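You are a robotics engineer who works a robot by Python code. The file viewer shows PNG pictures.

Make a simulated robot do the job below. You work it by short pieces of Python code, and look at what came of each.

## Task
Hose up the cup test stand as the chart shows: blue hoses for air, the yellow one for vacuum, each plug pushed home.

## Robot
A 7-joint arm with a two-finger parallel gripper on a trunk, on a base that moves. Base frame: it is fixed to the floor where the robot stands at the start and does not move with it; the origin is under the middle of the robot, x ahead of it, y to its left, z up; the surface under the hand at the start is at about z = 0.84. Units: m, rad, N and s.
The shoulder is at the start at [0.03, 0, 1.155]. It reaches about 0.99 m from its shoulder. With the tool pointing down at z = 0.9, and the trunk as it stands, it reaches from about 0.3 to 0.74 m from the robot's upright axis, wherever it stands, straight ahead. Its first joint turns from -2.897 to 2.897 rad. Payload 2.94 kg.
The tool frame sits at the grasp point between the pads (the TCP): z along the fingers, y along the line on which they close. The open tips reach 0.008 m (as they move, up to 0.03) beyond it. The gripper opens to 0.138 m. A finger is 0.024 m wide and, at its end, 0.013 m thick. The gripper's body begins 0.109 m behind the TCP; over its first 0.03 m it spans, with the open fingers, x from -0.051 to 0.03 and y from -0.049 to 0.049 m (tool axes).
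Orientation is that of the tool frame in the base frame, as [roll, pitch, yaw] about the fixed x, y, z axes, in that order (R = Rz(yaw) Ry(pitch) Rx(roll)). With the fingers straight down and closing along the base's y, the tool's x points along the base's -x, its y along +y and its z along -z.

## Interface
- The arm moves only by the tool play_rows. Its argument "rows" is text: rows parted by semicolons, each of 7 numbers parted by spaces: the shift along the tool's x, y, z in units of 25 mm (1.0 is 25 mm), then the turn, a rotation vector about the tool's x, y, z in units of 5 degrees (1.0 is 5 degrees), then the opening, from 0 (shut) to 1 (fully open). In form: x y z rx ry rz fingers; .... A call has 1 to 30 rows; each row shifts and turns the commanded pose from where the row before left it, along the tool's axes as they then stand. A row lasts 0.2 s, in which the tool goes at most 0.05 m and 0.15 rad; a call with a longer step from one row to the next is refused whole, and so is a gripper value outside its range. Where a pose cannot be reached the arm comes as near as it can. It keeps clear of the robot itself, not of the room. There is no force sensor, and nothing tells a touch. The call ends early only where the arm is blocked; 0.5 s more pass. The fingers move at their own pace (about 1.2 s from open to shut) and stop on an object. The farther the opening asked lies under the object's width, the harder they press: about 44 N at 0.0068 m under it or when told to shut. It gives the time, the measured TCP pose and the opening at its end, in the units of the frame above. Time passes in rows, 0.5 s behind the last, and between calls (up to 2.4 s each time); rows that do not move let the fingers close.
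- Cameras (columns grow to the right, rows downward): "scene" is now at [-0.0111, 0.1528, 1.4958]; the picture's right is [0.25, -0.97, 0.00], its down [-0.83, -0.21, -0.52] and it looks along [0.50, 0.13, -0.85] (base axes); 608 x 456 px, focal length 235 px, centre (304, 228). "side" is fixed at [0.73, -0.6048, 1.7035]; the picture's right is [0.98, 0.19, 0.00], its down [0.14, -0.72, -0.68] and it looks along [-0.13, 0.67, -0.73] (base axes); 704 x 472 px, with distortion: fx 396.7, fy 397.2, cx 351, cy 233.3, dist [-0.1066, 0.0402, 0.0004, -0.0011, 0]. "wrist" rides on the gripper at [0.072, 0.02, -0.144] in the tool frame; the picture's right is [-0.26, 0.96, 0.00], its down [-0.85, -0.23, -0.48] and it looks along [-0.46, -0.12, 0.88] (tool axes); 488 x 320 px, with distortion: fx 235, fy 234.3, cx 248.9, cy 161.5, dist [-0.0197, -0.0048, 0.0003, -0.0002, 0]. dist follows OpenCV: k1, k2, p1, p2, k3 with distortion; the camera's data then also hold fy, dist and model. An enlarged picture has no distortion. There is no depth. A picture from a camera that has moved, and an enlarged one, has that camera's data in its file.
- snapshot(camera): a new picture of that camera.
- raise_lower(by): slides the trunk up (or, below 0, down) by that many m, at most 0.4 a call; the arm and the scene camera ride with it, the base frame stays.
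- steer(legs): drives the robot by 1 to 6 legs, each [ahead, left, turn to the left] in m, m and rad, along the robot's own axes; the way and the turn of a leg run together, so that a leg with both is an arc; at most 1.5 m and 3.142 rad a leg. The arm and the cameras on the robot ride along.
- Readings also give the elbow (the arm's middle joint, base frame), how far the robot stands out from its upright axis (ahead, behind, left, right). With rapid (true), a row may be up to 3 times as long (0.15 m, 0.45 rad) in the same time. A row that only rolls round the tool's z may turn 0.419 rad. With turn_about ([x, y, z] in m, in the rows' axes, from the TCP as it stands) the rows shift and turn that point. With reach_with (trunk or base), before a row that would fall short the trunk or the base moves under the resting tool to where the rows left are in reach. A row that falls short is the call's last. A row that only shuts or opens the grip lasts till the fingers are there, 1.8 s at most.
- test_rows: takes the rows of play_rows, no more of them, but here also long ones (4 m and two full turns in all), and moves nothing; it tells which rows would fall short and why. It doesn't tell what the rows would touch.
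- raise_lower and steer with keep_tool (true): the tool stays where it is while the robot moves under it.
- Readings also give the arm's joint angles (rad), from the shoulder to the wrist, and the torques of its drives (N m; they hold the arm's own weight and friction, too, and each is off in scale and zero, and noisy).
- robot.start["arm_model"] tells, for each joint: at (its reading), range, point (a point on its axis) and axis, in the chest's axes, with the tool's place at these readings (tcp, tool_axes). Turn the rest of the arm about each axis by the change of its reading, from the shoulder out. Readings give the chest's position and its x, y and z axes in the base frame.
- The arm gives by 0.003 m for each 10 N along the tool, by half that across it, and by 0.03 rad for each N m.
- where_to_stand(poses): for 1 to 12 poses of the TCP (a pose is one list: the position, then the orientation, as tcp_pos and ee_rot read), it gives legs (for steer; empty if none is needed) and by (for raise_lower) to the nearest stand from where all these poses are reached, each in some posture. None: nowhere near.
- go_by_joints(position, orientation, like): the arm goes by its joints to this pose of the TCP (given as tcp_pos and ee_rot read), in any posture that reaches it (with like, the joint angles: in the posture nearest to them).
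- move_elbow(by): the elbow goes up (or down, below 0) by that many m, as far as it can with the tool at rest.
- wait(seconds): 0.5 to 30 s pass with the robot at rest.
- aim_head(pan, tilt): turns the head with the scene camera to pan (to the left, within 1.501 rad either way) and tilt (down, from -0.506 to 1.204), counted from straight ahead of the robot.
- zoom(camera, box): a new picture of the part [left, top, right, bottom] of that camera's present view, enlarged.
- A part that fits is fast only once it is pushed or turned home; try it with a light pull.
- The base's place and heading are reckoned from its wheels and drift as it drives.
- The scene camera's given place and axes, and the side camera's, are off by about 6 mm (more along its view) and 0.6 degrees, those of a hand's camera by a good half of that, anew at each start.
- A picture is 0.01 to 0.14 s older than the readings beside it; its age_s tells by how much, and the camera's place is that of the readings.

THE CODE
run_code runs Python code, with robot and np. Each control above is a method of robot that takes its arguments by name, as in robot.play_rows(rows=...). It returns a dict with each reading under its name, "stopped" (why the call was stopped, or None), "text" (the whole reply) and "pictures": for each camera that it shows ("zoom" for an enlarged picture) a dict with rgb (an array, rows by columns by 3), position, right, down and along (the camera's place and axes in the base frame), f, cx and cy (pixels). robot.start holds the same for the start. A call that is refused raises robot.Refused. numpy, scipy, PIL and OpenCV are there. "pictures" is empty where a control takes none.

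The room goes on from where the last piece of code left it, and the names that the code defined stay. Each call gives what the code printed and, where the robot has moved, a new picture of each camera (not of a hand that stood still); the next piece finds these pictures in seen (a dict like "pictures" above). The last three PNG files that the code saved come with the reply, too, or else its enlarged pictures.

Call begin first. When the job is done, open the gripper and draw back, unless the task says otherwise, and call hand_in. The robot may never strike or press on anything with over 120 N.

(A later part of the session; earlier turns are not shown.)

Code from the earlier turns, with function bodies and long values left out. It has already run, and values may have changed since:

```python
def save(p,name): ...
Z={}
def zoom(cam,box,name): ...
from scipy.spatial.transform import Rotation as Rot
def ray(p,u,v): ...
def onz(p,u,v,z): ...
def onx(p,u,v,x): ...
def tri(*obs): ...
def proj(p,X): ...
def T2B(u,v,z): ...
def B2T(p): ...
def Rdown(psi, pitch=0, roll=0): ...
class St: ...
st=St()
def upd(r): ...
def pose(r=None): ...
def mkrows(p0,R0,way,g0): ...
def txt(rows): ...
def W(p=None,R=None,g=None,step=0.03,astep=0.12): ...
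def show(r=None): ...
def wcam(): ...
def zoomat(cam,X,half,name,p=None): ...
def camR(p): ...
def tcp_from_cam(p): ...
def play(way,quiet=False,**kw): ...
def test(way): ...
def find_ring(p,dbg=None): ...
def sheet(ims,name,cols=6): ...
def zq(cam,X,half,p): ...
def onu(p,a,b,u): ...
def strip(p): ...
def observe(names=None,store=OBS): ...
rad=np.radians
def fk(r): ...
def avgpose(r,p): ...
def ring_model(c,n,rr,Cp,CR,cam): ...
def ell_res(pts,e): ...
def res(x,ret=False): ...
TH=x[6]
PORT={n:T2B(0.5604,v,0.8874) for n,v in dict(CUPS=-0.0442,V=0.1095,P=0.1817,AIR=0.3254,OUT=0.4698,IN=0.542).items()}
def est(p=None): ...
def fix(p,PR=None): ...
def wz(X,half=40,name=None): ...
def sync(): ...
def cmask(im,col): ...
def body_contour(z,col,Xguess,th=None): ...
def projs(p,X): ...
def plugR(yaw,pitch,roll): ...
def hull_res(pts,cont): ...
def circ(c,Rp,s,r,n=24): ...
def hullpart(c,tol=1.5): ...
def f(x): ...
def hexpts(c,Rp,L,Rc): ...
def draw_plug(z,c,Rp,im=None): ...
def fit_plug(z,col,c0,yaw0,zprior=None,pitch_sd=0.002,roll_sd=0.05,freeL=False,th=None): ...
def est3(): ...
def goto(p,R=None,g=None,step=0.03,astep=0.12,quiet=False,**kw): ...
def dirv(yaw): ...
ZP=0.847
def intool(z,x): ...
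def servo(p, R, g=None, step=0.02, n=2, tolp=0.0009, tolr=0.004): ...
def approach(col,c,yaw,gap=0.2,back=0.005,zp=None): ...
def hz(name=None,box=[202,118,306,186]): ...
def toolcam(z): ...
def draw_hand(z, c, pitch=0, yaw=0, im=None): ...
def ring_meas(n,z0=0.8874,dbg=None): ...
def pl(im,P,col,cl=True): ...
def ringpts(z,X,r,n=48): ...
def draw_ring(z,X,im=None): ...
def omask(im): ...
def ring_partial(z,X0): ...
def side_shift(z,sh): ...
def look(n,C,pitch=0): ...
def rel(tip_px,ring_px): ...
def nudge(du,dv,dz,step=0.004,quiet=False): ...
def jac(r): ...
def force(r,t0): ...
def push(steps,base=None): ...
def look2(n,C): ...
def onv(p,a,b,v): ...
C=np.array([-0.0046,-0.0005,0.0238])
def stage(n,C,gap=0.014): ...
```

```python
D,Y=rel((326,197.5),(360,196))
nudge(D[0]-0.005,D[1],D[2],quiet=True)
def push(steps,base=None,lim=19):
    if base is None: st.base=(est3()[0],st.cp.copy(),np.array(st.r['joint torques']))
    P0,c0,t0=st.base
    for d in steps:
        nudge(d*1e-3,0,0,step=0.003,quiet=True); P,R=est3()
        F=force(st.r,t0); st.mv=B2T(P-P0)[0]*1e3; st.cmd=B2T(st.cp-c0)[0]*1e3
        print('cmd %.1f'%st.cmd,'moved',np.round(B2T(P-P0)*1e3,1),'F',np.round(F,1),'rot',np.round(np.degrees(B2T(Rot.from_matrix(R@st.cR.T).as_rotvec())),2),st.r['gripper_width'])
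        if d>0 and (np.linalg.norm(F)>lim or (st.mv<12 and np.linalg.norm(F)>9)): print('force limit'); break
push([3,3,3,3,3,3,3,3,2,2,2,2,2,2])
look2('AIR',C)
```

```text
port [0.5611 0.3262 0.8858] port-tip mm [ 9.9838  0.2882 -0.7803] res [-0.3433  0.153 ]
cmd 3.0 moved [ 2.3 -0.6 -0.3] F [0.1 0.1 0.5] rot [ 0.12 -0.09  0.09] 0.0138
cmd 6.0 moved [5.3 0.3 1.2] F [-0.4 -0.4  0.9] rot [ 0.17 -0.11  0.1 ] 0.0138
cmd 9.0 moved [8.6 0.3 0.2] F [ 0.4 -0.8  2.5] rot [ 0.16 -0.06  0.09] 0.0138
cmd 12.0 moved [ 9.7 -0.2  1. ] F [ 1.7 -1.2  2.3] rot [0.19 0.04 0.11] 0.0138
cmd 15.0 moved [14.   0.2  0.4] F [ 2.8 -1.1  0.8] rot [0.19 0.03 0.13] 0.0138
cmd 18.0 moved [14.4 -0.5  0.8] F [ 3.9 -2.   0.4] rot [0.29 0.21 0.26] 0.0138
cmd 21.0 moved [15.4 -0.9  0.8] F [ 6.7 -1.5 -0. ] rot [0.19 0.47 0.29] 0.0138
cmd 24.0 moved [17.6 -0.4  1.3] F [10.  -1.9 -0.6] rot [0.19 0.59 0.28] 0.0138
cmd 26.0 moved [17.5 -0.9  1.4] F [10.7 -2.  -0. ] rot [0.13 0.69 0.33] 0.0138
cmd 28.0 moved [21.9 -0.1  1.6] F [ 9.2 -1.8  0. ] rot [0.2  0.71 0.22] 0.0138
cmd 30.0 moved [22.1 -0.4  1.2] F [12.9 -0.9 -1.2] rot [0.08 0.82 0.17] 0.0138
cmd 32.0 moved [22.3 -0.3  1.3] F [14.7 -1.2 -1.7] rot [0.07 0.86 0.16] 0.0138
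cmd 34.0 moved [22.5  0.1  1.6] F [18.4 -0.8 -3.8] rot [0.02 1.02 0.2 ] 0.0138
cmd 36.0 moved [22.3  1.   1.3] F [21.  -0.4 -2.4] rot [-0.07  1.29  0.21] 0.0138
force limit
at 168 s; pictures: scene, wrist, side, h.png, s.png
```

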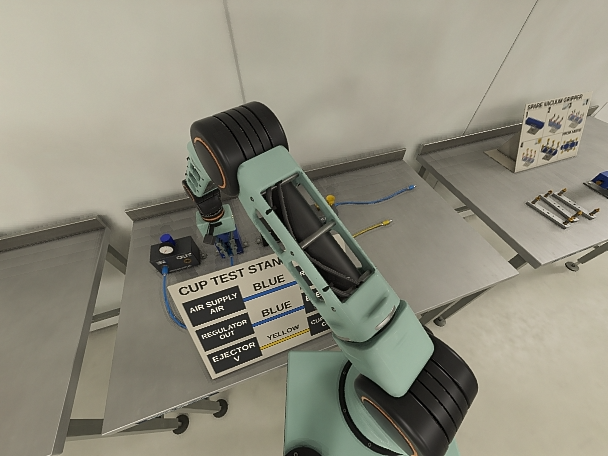

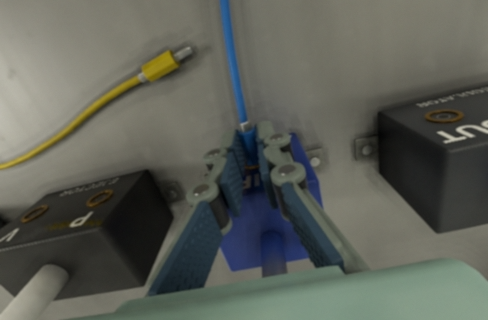

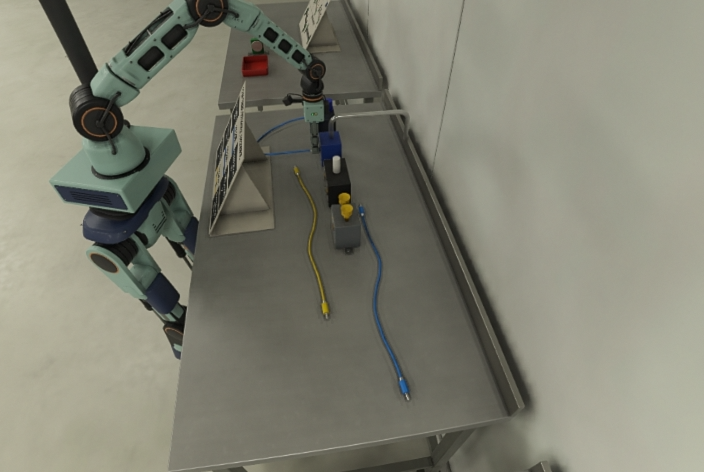

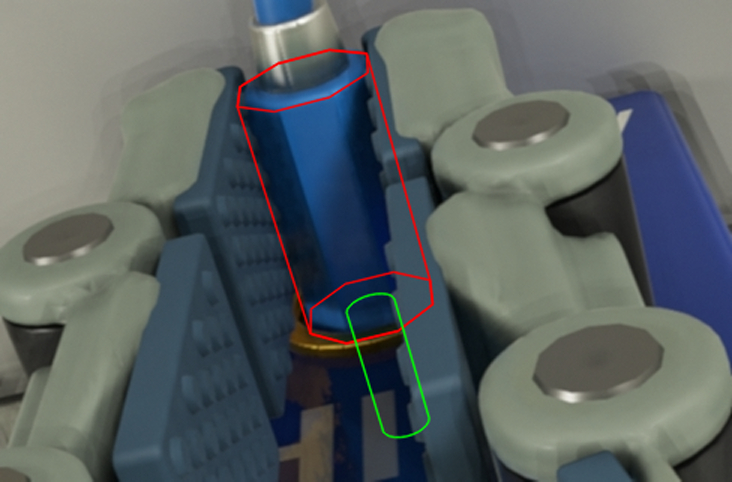

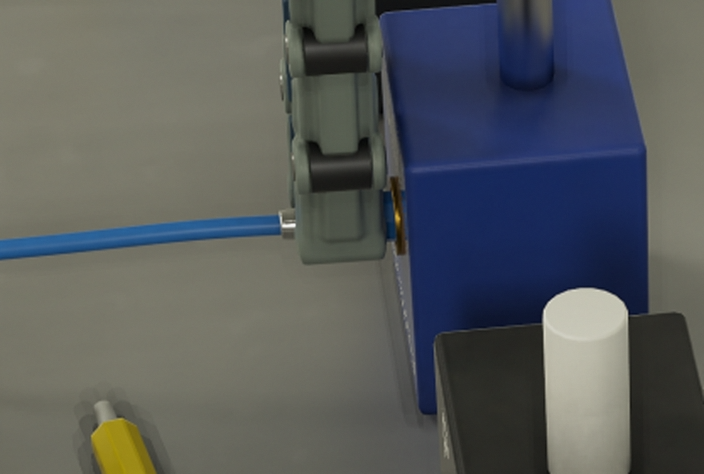

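```python
def finish():
    home=st.mv
    push([home-st.cmd,-2.5,-2.0],base=1,lim=30)
    held=home-st.mv; print('gave under pull: %.1f mm'%held)
    push([7,7],base=1,lim=30); push([home+0.5-st.cmd],base=1,lim=30)
    if held>2: raise RuntimeError('not fast')
    goto(None,None,0.22,quiet=True)
    nudge(-0.004,0,0.0,quiet=True)
    play([W(st.cp+T2B(-0.008,0,0.04),step=0.01),W(st.cp+T2B(-0.03,0,0.14),step=0.02)])
finish()
BL=T2B(0.655,0.045,ZP)
way=[W(T2B(0.55,0.15,1.07),Rdown(TH+rad(45))),W(T2B(0.655,0.04,1.05),Rdown(TH+rad(90)),0.3)]
test(way); play(way)
z=wz(BL,70,'y1'); zoom('side',[235,75,435,260],'y2')
```

```text
cmd 22.3 moved [22.  -0.1  1. ] F [ 0.9 -0.5  2. ] rot [0.19 0.15 0.07] 0.0138
cmd 19.8 moved [22.  -0.5  0.7] F [-3.4 -1.1  2.6] rot [ 0.25 -0.18  0.09] 0.0138
cmd 17.8 moved [21.9  0.1  0.4] F [-5.7 -2.1  2.9] rot [ 0.29 -0.4   0.1 ] 0.0138
gave under pull: 0.4 mm
cmd 24.8 moved [22.   0.6  0.5] F [3.7 0.2 0.3] rot [0.08 0.17 0.15] 0.0138
cmd 31.8 moved [22.2  0.6  1.3] F [15.   0.2 -1.6] rot [-0.02  0.94  0.13] 0.0138
cmd 22.8 moved [22.   0.8  1.1] F [ 1.7 -0.7  3.5] rot [0.17 0.34 0.17] 0.0138
t=176.8 T [0.5111 0.326  1.0499] psiT 0.08 pitch 0.40 roll 0.09 w 0.0308 q [-0.773, 0.611, 0.017, 1.59, -0.014, 0.937, 0.456] elb [0.238  0.1933 1.5028] stop None
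every row is in reach
t=180.3 T [0.6536 0.0389 1.0515] psiT 90.03 pitch 0.06 roll -0.32 w 0.0417 q [-0.099, 0.878, 0.288, 1.124, -0.237, 1.168, -1.527] elb [0.3148 0.0289 1.4284] stop None
at 180 s; pictures: scene, wrist, side, y1.png, y2.png
```

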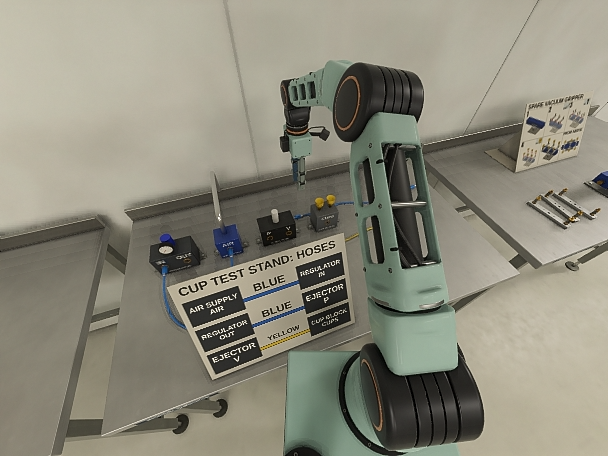

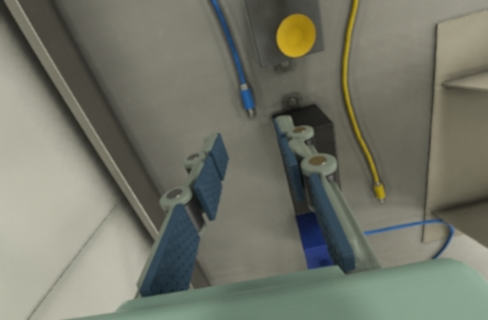

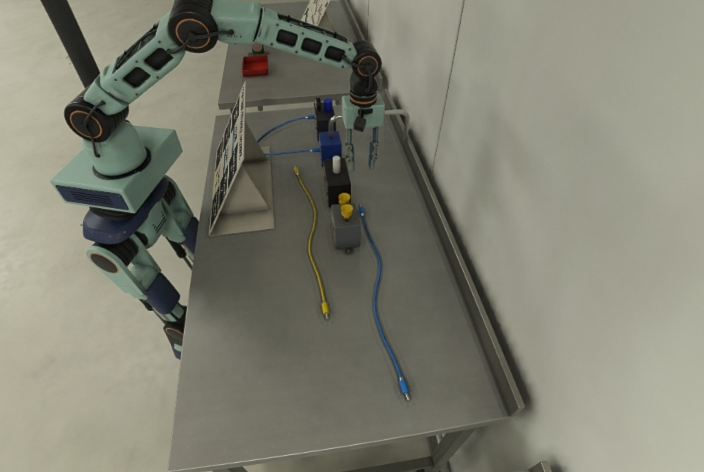

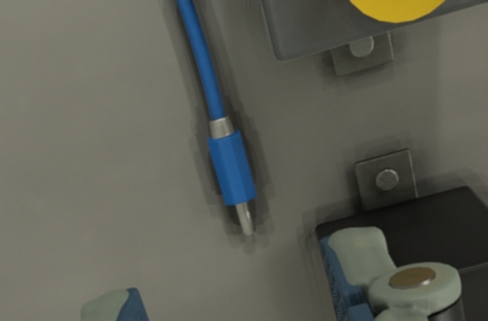

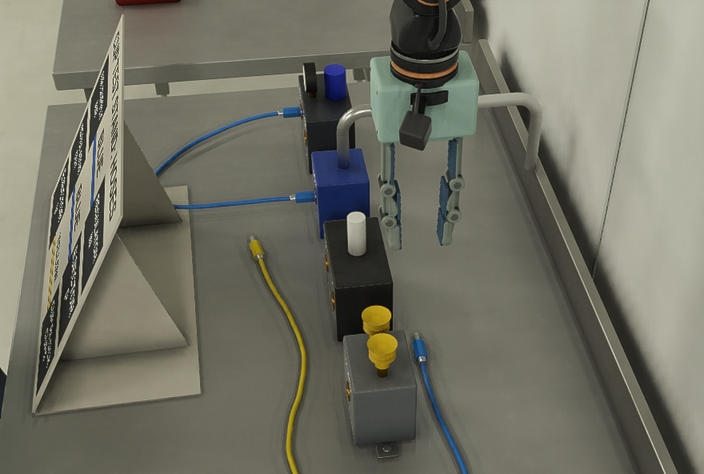

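```python
c0=onz(z,232,168,ZP); xx=fit_plug(z,'b',c0,TH+rad(90),zprior=(ZP,1e-5),roll_sd=0.3)
print('cup blk corner',B2T(onz(z,277,60,0.93)),'ej corner',B2T(onz(z,318,228,0.84)))
G=xx[:3]-0.005*dirv(xx[3])
test([W([G[0],G[1],0.871],Rdown(xx[3]))])
servo([G[0],G[1],0.93],Rdown(xx[3]),0.19); show(); zoom('side',[290,110,430,240],'y2')
```

```text
plug [0.6607 0.0461 0.847 ] yawT 89.7 pitch 0.0 roll 0.0 L 0.0280 rms 0.49
cup blk corner [ 0.632  -0.0002  0.93  ] ej corner [0.6309 0.084  0.84  ]
every row is in reach
t=183.4 T [0.6612 0.0418 0.931 ] psiT 89.35 pitch -0.23 roll 0.38 w 0.0262 q [-0.127, 1.073, 0.257, 1.108, -0.274, 0.998, -1.496] elb [0.353  0.0317 1.3658] stop None
at 183 s; pictures: scene, wrist, side, y2.png
```

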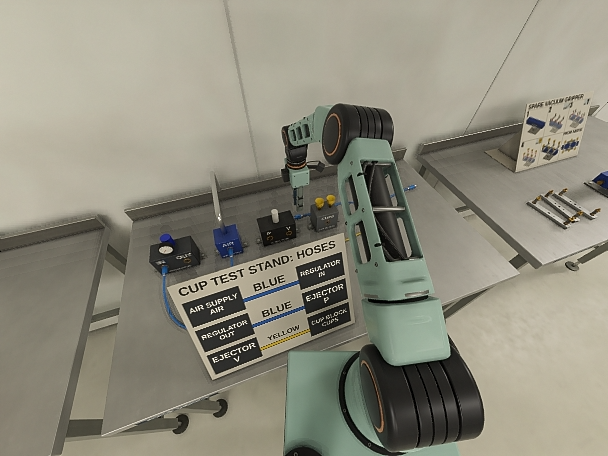

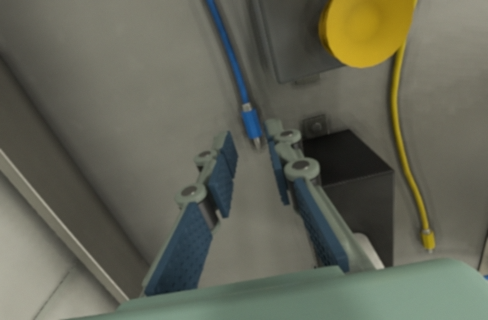

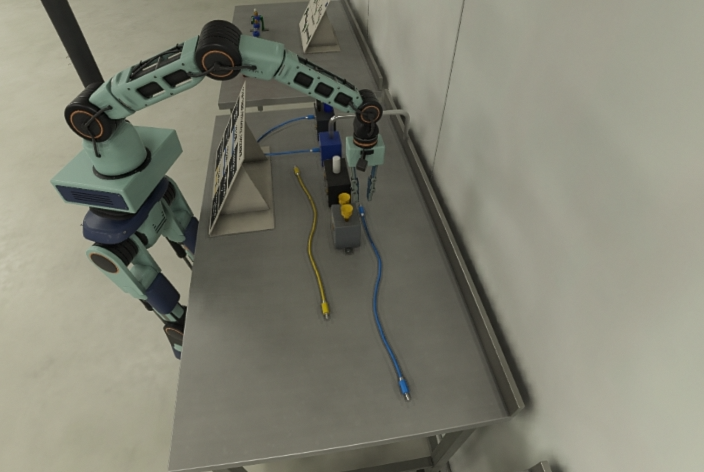

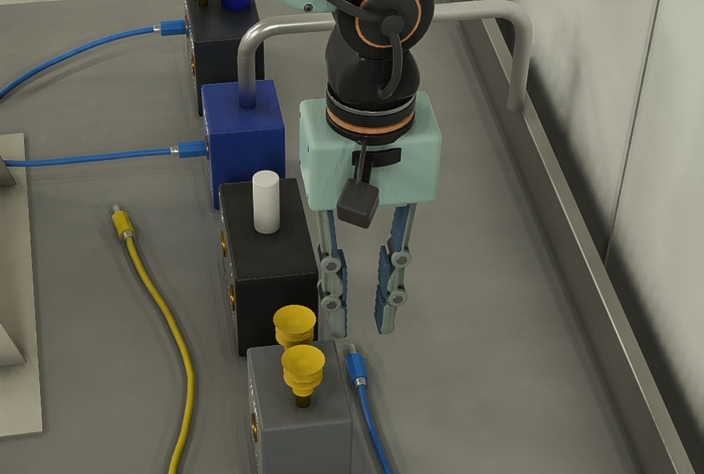

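```python
p=fix(wcam()); s=Z['y2']; ss=side_shift(s,np.array([255,428])-proj(s,PORT['CUPS']))
X,e=tri((p,371,16),(ss,294,317)); print(B2T(X),e); print(B2T(onu(ss,303,359,0.598)),B2T(onu(ss,315,317,0.615)))
```

```text
[ 0.5973 -0.0225  0.9796] [0.0012 0.0012]
[ 0.598  -0.0571  0.9696] [ 0.615  -0.0045  0.9619]
at 183 s; pictures: none, as the robot has not moved
```

```python
xx=approach('b',xx[:3],xx[3],gap=0.19); zoom('side',[290,110,430,240],'y2')
```

```text
plug [0.6611 0.0466 0.847 ] yawT 90.0 pitch -0.1 roll -2.8 L 0.0280 rms 0.53
plug [0.6601 0.0464 0.847 ] yawT 89.9 pitch -0.2 roll -4.2 L 0.0280 rms 0.75
in tool (array([-0.0045,  0.0002,  0.0225]), array([-1.    , -0.001 ,  0.0056])) tcp z 0.8700109701214048 [1.69, -18.5, 1.68, -5.56, -0.1, -0.13, 0.11]
at 187 s; pictures: scene, wrist, side, pre.png, d.png, y2.png
```

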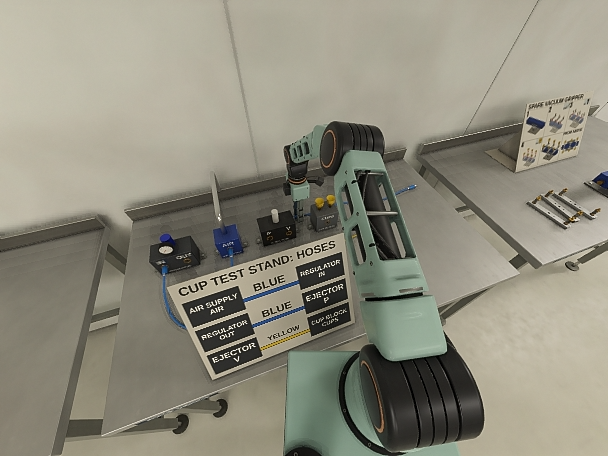

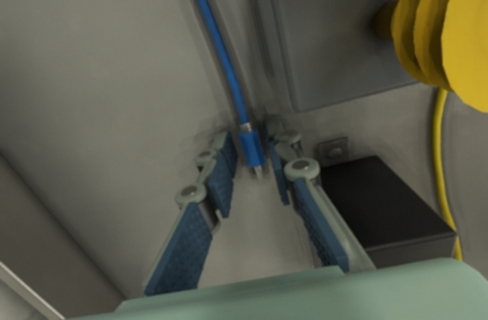

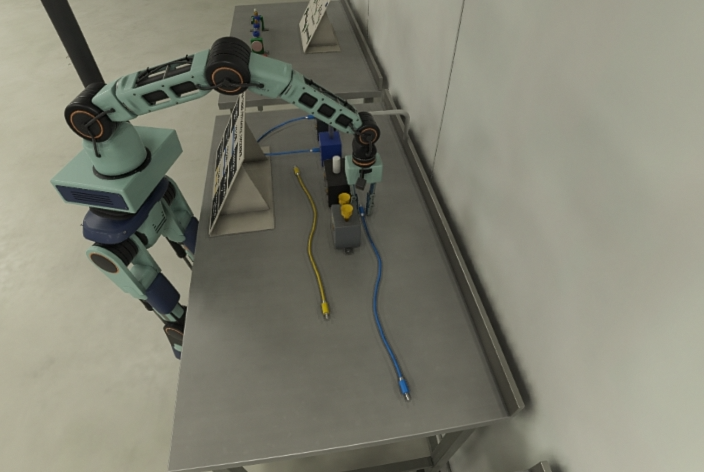

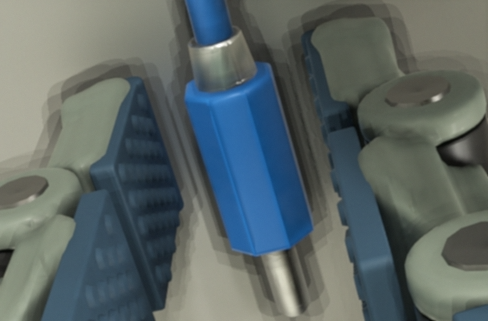

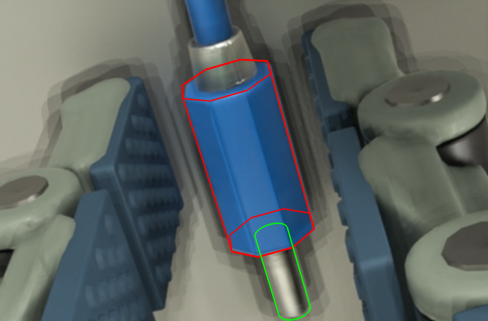

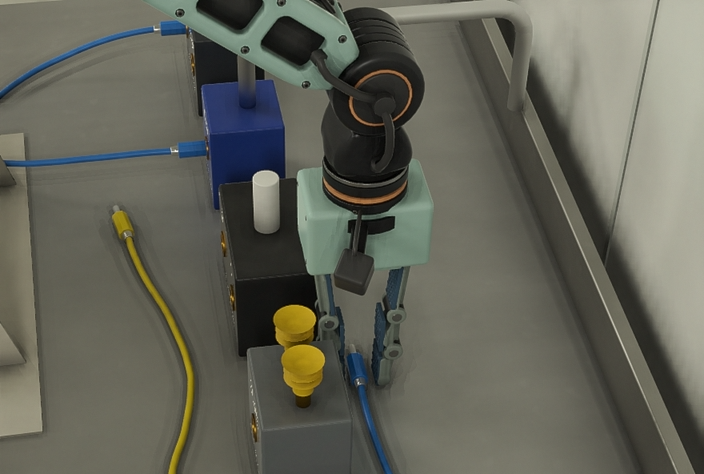

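```python
goto(st.cp+st.cR@[0,0,-0.0008],quiet=True,step=0.003)
h0=hz(); goto(None,None,0.0); h1=hz()
way=[W(st.cp+[0,0,0.06],step=0.012),W(T2B(0.655,0.03,1.08),step=0.015),W(T2B(0.60,-0.08,1.25),step=0.015),W(T2B(0.50,-0.14,1.37),step=0.015),W(T2B(0.42,-0.15,1.42),step=0.012)]
test(way); play(way[:3])
h2=hz(); C=np.array([-0.0046,-0.0005,0.0236])
sheet([draw_hand(h0,C),draw_hand(h1,C),draw_hand(h2,C)],'d.png',3)
```

```text
t=188.1 T [0.6594 0.0426 0.8691] psiT 89.98 pitch -0.34 roll 0.03 w 0.0139 q [-0.138, 1.175, 0.241, 1.093, -0.293, 0.904, -1.492] elb [0.3629 0.0303 1.3301] stop None
every row is in reach
t=194.4 T [ 0.5995 -0.08    1.2493] psiT 89.92 pitch -0.06 roll 0.26 w 0.0139 q [0.098, 0.688, 0.312, 0.892, -0.199, 1.592, -1.765] elb [ 0.2615 -0.0032  1.482 ] stop None
at 194 s; pictures: scene, wrist, side, d.png
```

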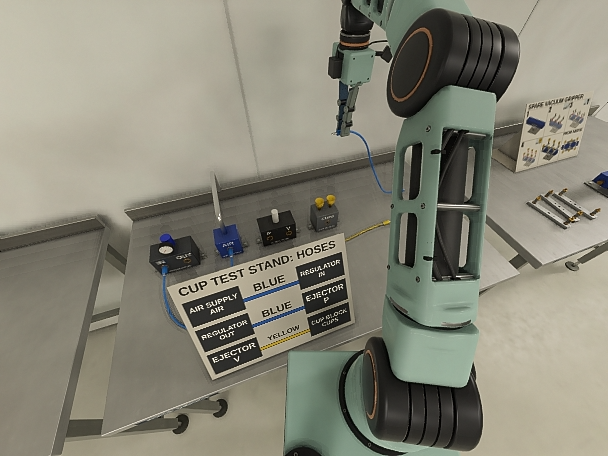

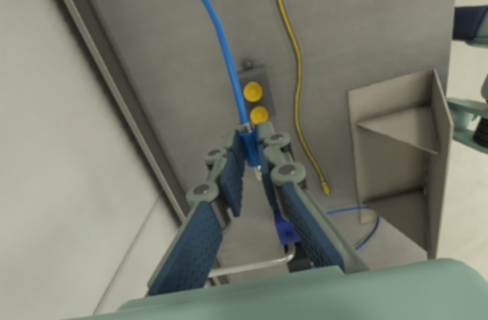

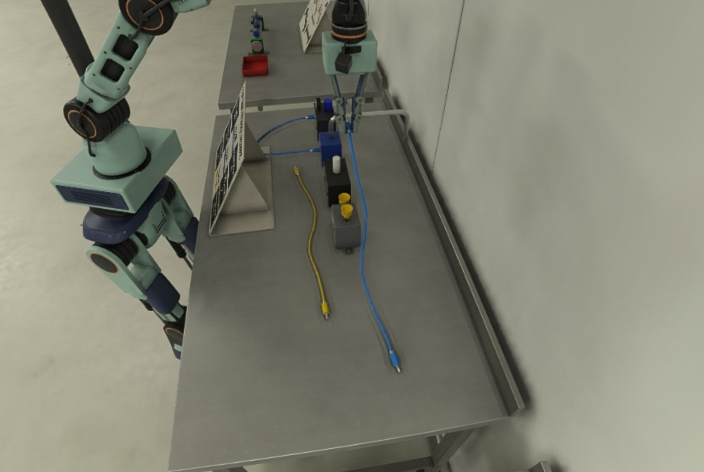

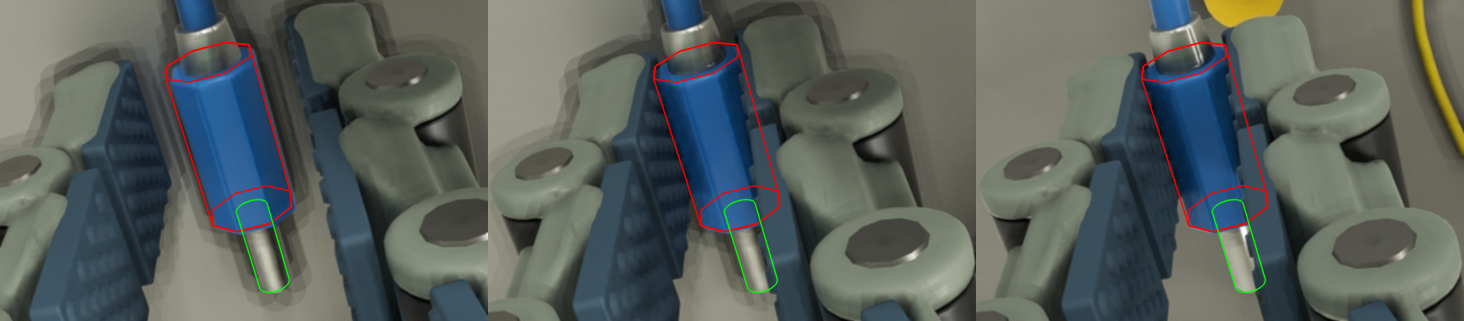

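```python
play([W(T2B(0.53,-0.14,1.36),step=0.012),W(T2B(0.47,-0.15,1.41),step=0.01),W(T2B(0.41,-0.15,1.425),step=0.008)]); upd(robot.wait(seconds=2))
zoom('side',[180,80,460,380],'y2')
```

```text
t=200.6 T [ 0.4103 -0.1503  1.4227] psiT 89.92 pitch -0.06 roll 0.26 w 0.0139 q [0.421, 0.283, 0.295, 1.004, -0.089, 1.869, -2.072] elb [0.1259 0.009  1.5604] stop None
at 203 s; pictures: scene, wrist, side, y2.png
```

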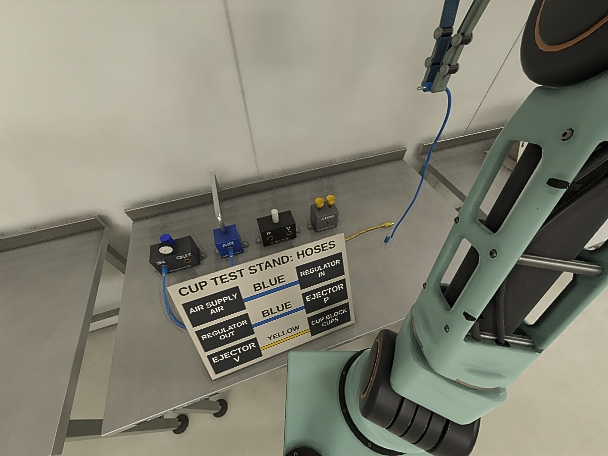

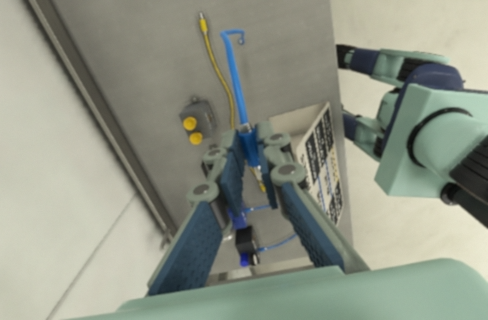

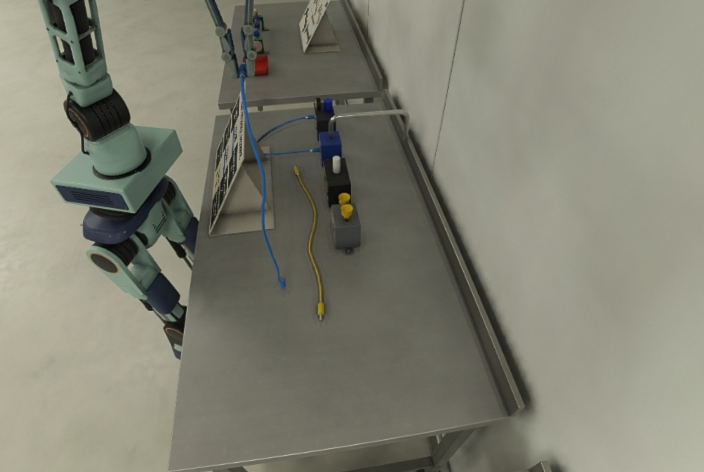

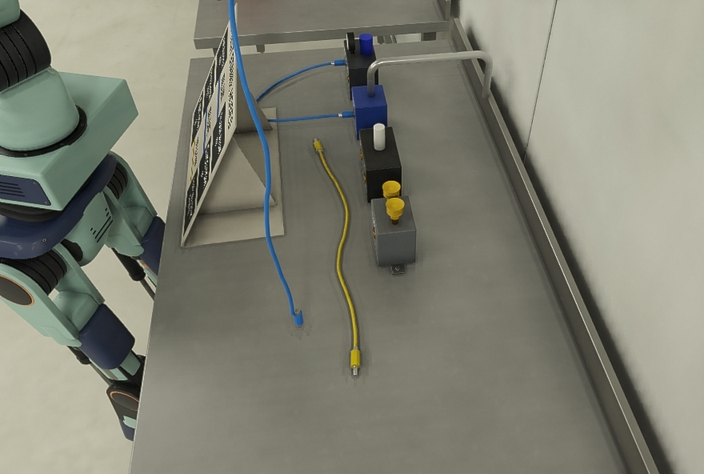

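```python
PORT['OUT']=T2B(0.5616,0.470,0.8852)
way=[W(T2B(0.425,-0.10,1.41),Rdown(TH+rad(88)),step=0.012),W(T2B(0.435,0.03,1.33),step=0.015),W(T2B(0.445,0.17,1.22),step=0.015),W(T2B(0.455,0.32,1.08),step=0.015),
W(T2B(0.47,0.42,1.0),Rdown(TH+rad(60)),step=0.015),W(T2B(0.485,0.465,0.96),Rdown(TH+rad(25)),step=0.012,astep=0.08),W(T2B(0.50,0.47,0.93),Rdown(TH),step=0.01,astep=0.08)]
test(way); play(way)
stage('OUT',C,0.010); zoom('side',[235,75,405,270],'y2')
```

```text
every row is in reach
t=219.5 T [0.4993 0.47   0.9255] psiT -0.32 pitch -0.17 roll -0.09 w 0.0139 q [-0.944, 0.981, 0.108, 1.293, -0.117, 0.878, 0.747] elb [0.2826 0.2754 1.3975] stop None
t=222.1 T [0.5171 0.4705 0.9099] psiT 0.08 pitch 0.06 roll -0.02 w 0.0139 q [-0.932, 1.045, 0.106, 1.213, -0.12, 0.887, 0.724] elb [0.2923 0.2788 1.374 ] stop None
wrist: ring on plane [0.5616 0.469  0.8856] off [ 0.     -1.0151  0.4383] 2545
tip [0.5523 0.4695 0.8862] port-tip [ 9.2576  0.4533 -0.98  ]
side pred ring [391.1931 235.1258] tip [362.4858 235.6182] f 4552.2
at 222 s; pictures: scene, wrist, side, h.png, s.png, y2.png
```

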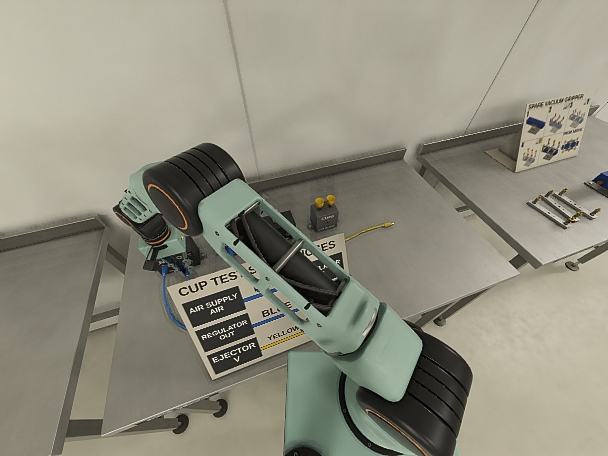

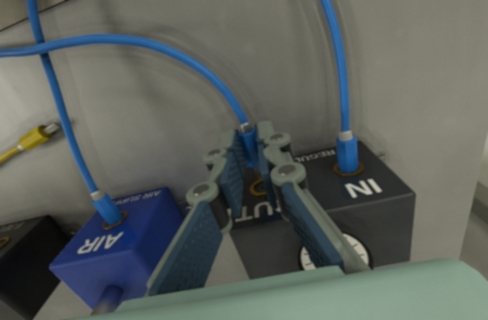

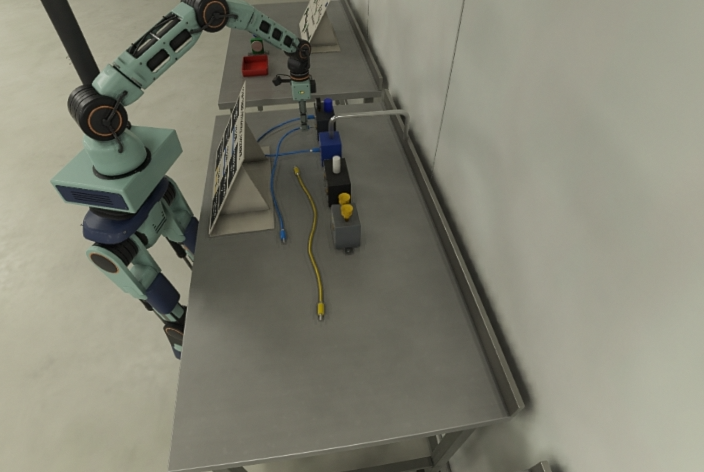

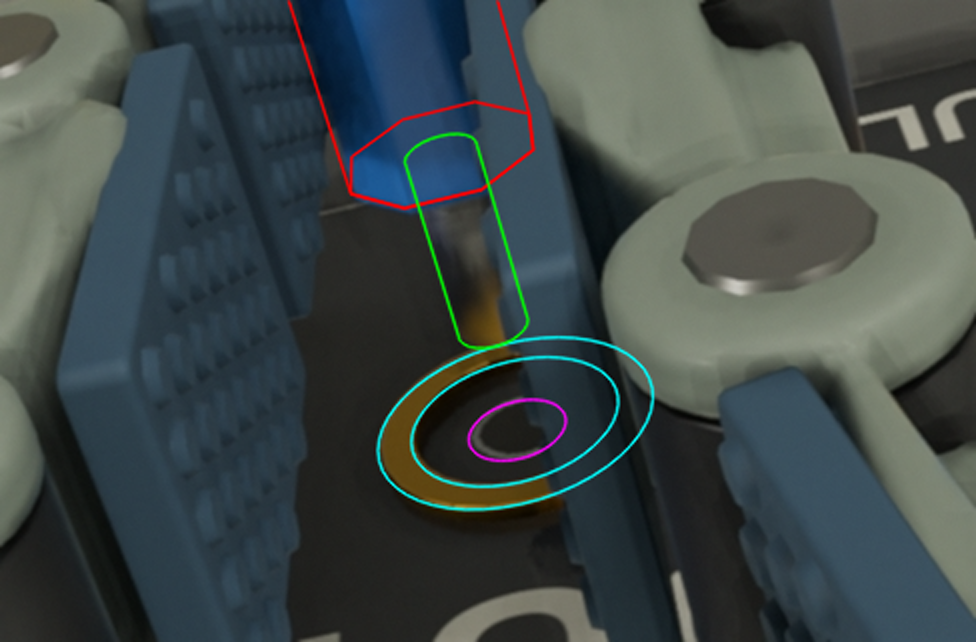

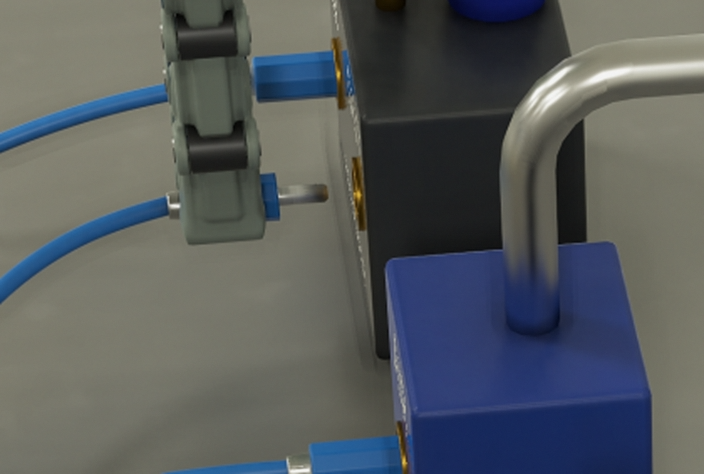

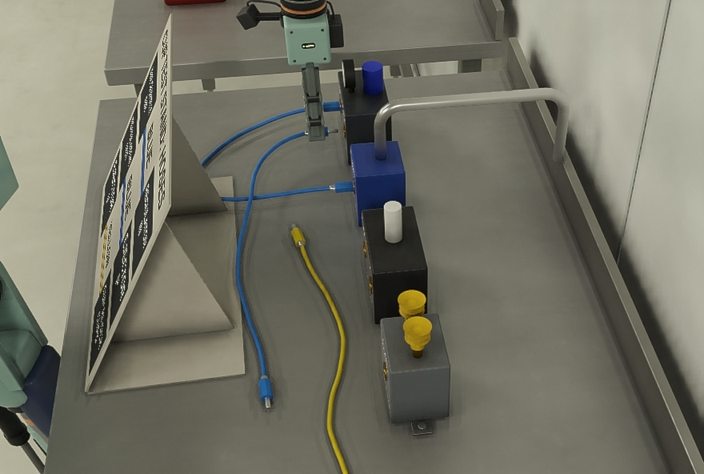

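```python
D,Y=rel((328,192.5),(356,193))
nudge(D[0]-0.005,D[1],D[2],quiet=True)
push([3,3,3,3,3,3,3,3,2,2,2,2,2,2])
look2('OUT',C)
```

```text
port [0.5617 0.469  0.8856] port-tip mm [ 9.3091 -0.5709 -0.6178] res [ 0.5481 -0.2321]
cmd 3.0 moved [ 3.8 -0.3 -0. ] F [ 0.   0.1 -0. ] rot [ 0.01 -0.03  0.12] 0.0139
cmd 6.0 moved [ 6.5  0.1 -0.7] F [ 0.2 -0.4  0.9] rot [ 0.   -0.09  0.1 ] 0.0139
cmd 9.0 moved [ 8.5 -0.1 -1.8] F [0.8 0.1 0.1] rot [0.   0.   0.12] 0.0139
cmd 12.0 moved [10.8 -0.7 -1.7] F [3.  0.5 0.1] rot [-0.02  0.04  0.13] 0.0139
cmd 15.0 moved [13.5 -0.5 -1.7] F [ 2.8  0.1 -0.1] rot [0.02 0.11 0.11] 0.0139
cmd 18.0 moved [15.7 -0.2 -2. ] F [ 4.5  0.6 -0.7] rot [0.03 0.18 0.1 ] 0.0139
cmd 21.0 moved [16.7  0.5 -1.3] F [ 7.1  0.9 -0.9] rot [-0.13  0.33  0.01] 0.0139
cmd 24.0 moved [18.1  0.5 -1.3] F [11.   2.2 -1. ] rot [-0.17  0.68  0.  ] 0.0139
cmd 26.0 moved [20.8  0.3 -1.3] F [ 9.4  0.5 -0.4] rot [-0.01  0.63  0.08] 0.0139
cmd 28.0 moved [22.2  0.6 -1.4] F [ 9.8  0.4 -0.8] rot [-0.05  0.62  0.08] 0.0139
cmd 30.0 moved [22.1  0.5 -1.1] F [12.8  0.3 -1.4] rot [-0.06  0.76  0.1 ] 0.0139
cmd 32.0 moved [22.1  0.3 -0.6] F [15.1  1.6 -1.4] rot [-0.12  0.89  0.11] 0.0139
cmd 34.0 moved [22.6  0.  -0.5] F [18.8  2.7 -2.5] rot [-0.2   1.    0.04] 0.0139
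force limit
at 229 s; pictures: scene, wrist, side, h.png, s.png
```

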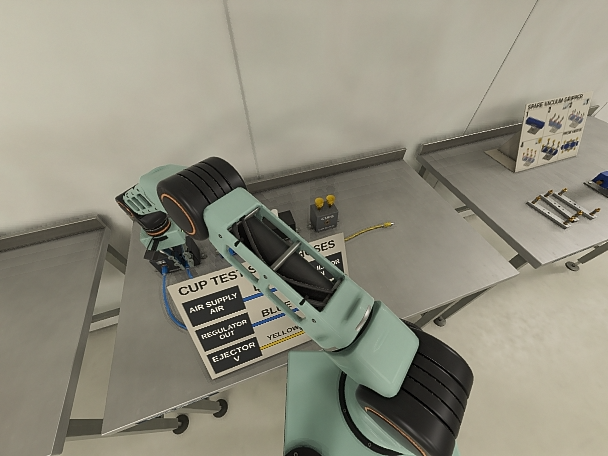

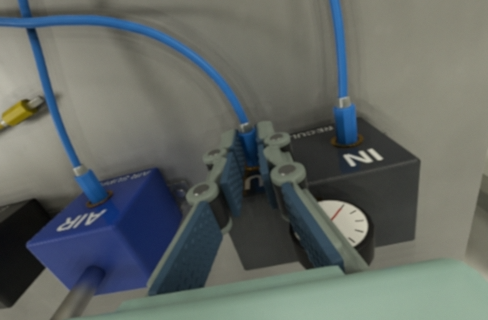

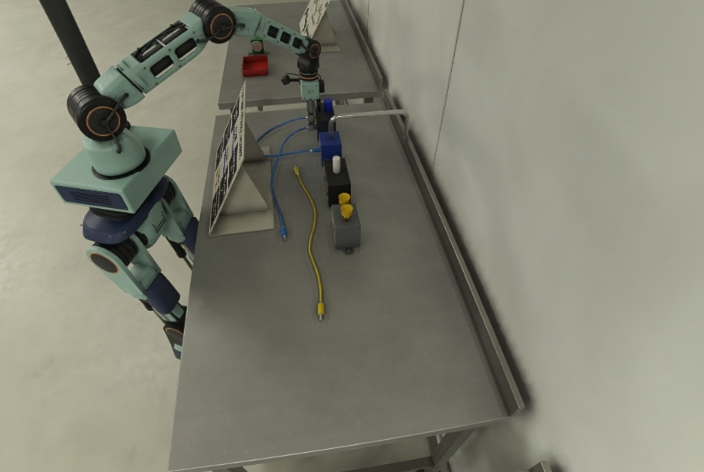

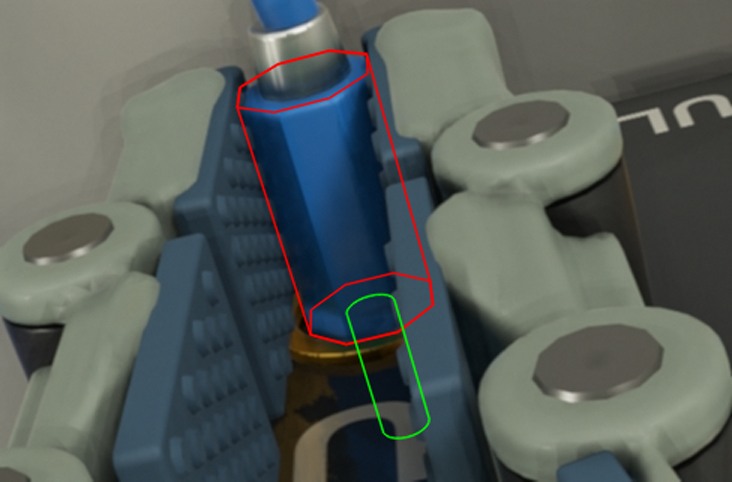

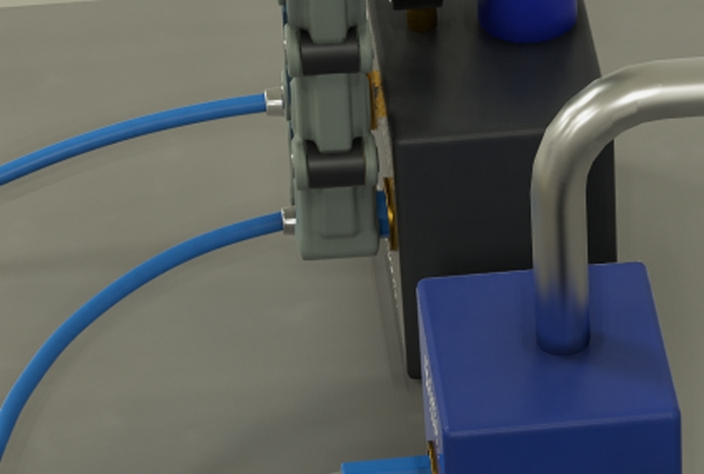

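```python
finish()
sp=robot.snapshot(camera='side')['pictures']['side']; tail=onz(sp,284,233,ZP)+T2B(0.008,-0.012,0); print(B2T(tail))
play([W(T2B(0.48,0.25,1.04),Rdown(TH-rad(40)),step=0.03),W(T2B(0.445,0.03,0.99),Rdown(TH-rad(88)),0.3),W(T2B(0.44,0.0,0.94))])
z=wz(tail,70,'y1'); c0=tail; xx=fit_plug(z,'b',c0,TH-rad(88),zprior=(ZP,1e-5),roll_sd=0.3)
sheet([draw_plug(z,xx[:3],plugR(*xx[3:6]))],'d.png',1)
```

```text
cmd 22.6 moved [21.8  0.6 -1.1] F [ 2.4 -0.6  0.7] rot [0.08 0.09 0.03] 0.0139
cmd 20.1 moved [21.4 -0.  -1.2] F [-0.9 -0.5  2.3] rot [ 0.02 -0.03  0.07] 0.0139
cmd 18.1 moved [21.6  0.7 -1.6] F [-4.2 -0.5  1.8] rot [ 0.18 -0.34  0.07] 0.0139
gave under pull: 1.0 mm
cmd 25.1 moved [22.1 -0.1 -0.7] F [5.2 1.1 0.2] rot [-0.07  0.31  0.08] 0.0139
cmd 32.1 moved [22.1  0.6 -0.3] F [14.7  2.  -1.5] rot [-0.24  0.86  0.08] 0.0139
cmd 23.1 moved [22.1  1.  -1.8] F [ 3.4 -0.1  2.1] rot [0.06 0.26 0.09] 0.0139
t=237.1 T [0.5111 0.4716 1.048 ] psiT 0.02 pitch 0.11 roll -0.09 w 0.0303 q [-0.934, 0.822, 0.119, 1.208, -0.101, 1.114, 0.721] elb [0.2582 0.2564 1.4432] stop None
[ 0.4199 -0.0102  0.847 ]
t=241.2 T [0.4416 0.0021 0.9413] psiT -87.94 pitch 0.06 roll -0.21 w 0.0413 q [-0.325, 0.607, -0.237, 2.047, 0.271, 0.52, 1.091] elb [0.2547 0.0812 1.4986] stop None
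plug [ 0.4194 -0.0057  0.847 ] yawT -85.5 pitch 0.0 roll -9.2 L 0.0280 rms 0.94
at 241 s; pictures: scene, wrist, side, y1.png, d.png
```

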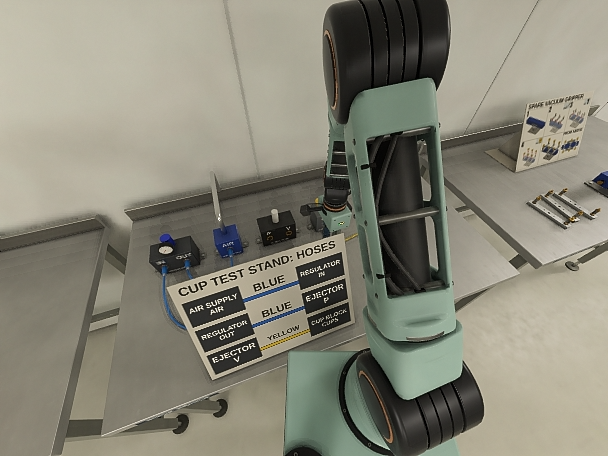

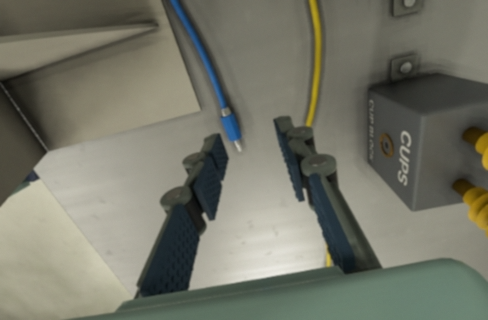

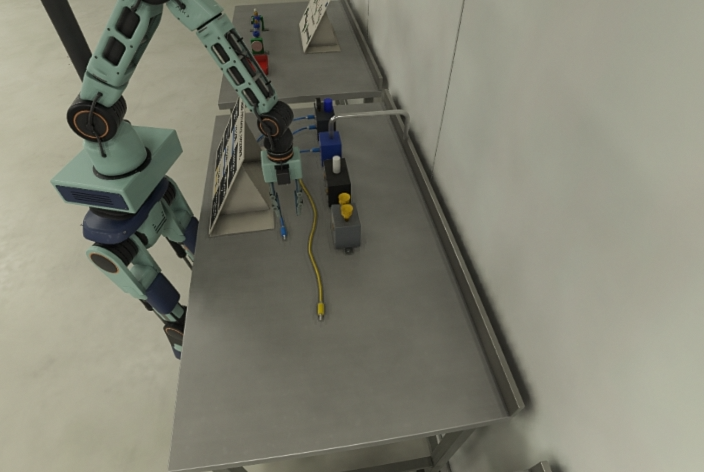

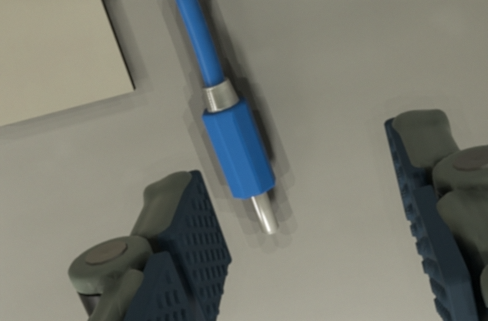

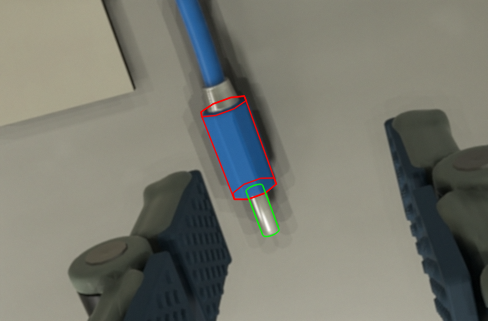

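```python
G=xx[:3]-0.005*dirv(xx[3])
servo([G[0],G[1],0.905],Rdown(xx[3]),0.2,step=0.01); show(); zoom('side',[210,70,350,200],'y2')
```

```text
t=243.7 T [ 0.4196 -0.0009  0.9048] psiT -85.24 pitch 0.06 roll -0.21 w 0.0278 q [-0.265, 0.661, -0.183, 2.112, 0.286, 0.394, 1.004] elb [0.2722 0.0695 1.4878] stop None
at 244 s; pictures: scene, wrist, side, y2.png
```

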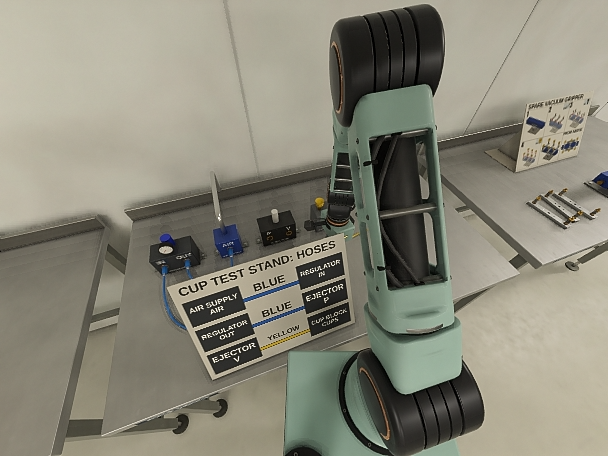

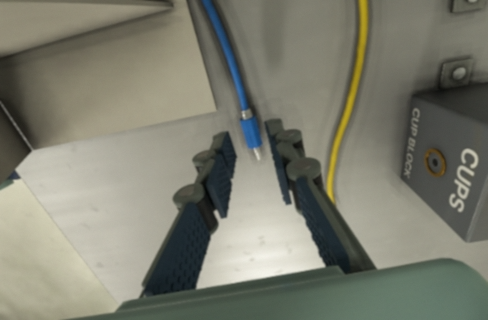

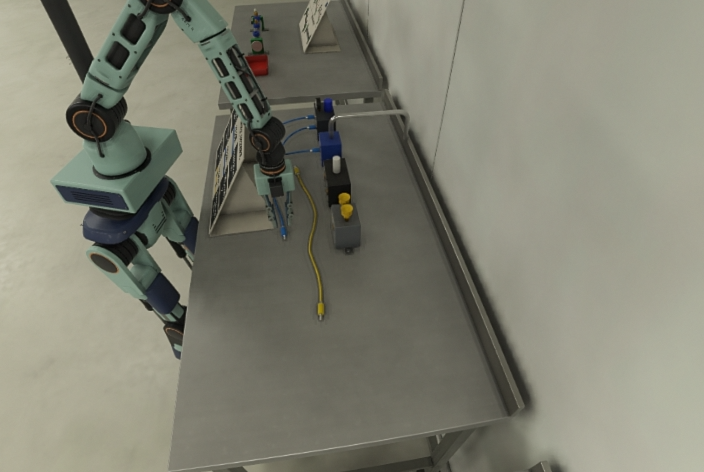

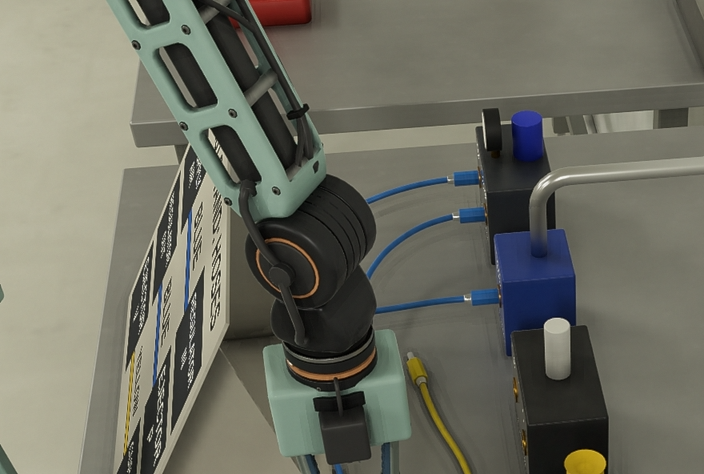

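```python
xx=approach('b',xx[:3],xx[3]); zoom('side',[210,70,350,200],'y2')
c_,_=intool(*st.pre)
assert abs(c_[1])<0.003 and abs(c_[0]+0.005)<0.002
goto(st.cp+st.cR@[0,c_[1]+0.0005,-0.0005],quiet=True,step=0.003)
h0=hz(); goto(None,None,0.0); h1=hz()
play([W(st.cp+T2B(0.012,0,0.04),step=0.012),W(T2B(0.475,0.07,0.96),Rdown(TH-rad(65)),step=0.012,astep=0.08),W(T2B(0.505,0.14,0.96),Rdown(TH-rad(35)),step=0.012,astep=0.08)])
h2=hz(); C=np.array([-0.0048,-0.0005,0.0236])
sheet([draw_hand(h0,C),draw_hand(h1,C),draw_hand(h2,C)],'d.png',3); zoom('side',[220,60,380,240],'y3')
```

```text
plug [ 0.4196 -0.0057  0.847 ] yawT -85.8 pitch -0.1 roll -3.2 L 0.0280 rms 0.85
plug [ 0.4198 -0.0048  0.847 ] yawT -85.7 pitch -0.3 roll -4.2 L 0.0280 rms 1.00
in tool (array([-0.0042,  0.0004,  0.024 ]), array([-1.    ,  0.0023,  0.0072])) tcp z 0.8708928569919873 [2.01, -13.11, -0.76, -2.67, -0.02, -0.09, 0.04]
t=248.8 T [ 0.4213 -0.0008  0.8725] psiT -85.76 pitch 0.17 roll -0.15 w 0.014 q [-0.236, 0.75, -0.15, 2.089, 0.314, 0.325, 0.988] elb [0.2926 0.0616 1.4626] stop None
t=253.2 T [0.5052 0.1377 0.9585] psiT -35.05 pitch -0.11 roll 0.03 w 0.014 q [-0.459, 0.651, -0.033, 1.848, 0.035, 0.646, 0.677] elb [0.2691 0.1212 1.4898] stop None
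at 253 s; pictures: scene, wrist, side, y2.png, d.png, y3.png
```

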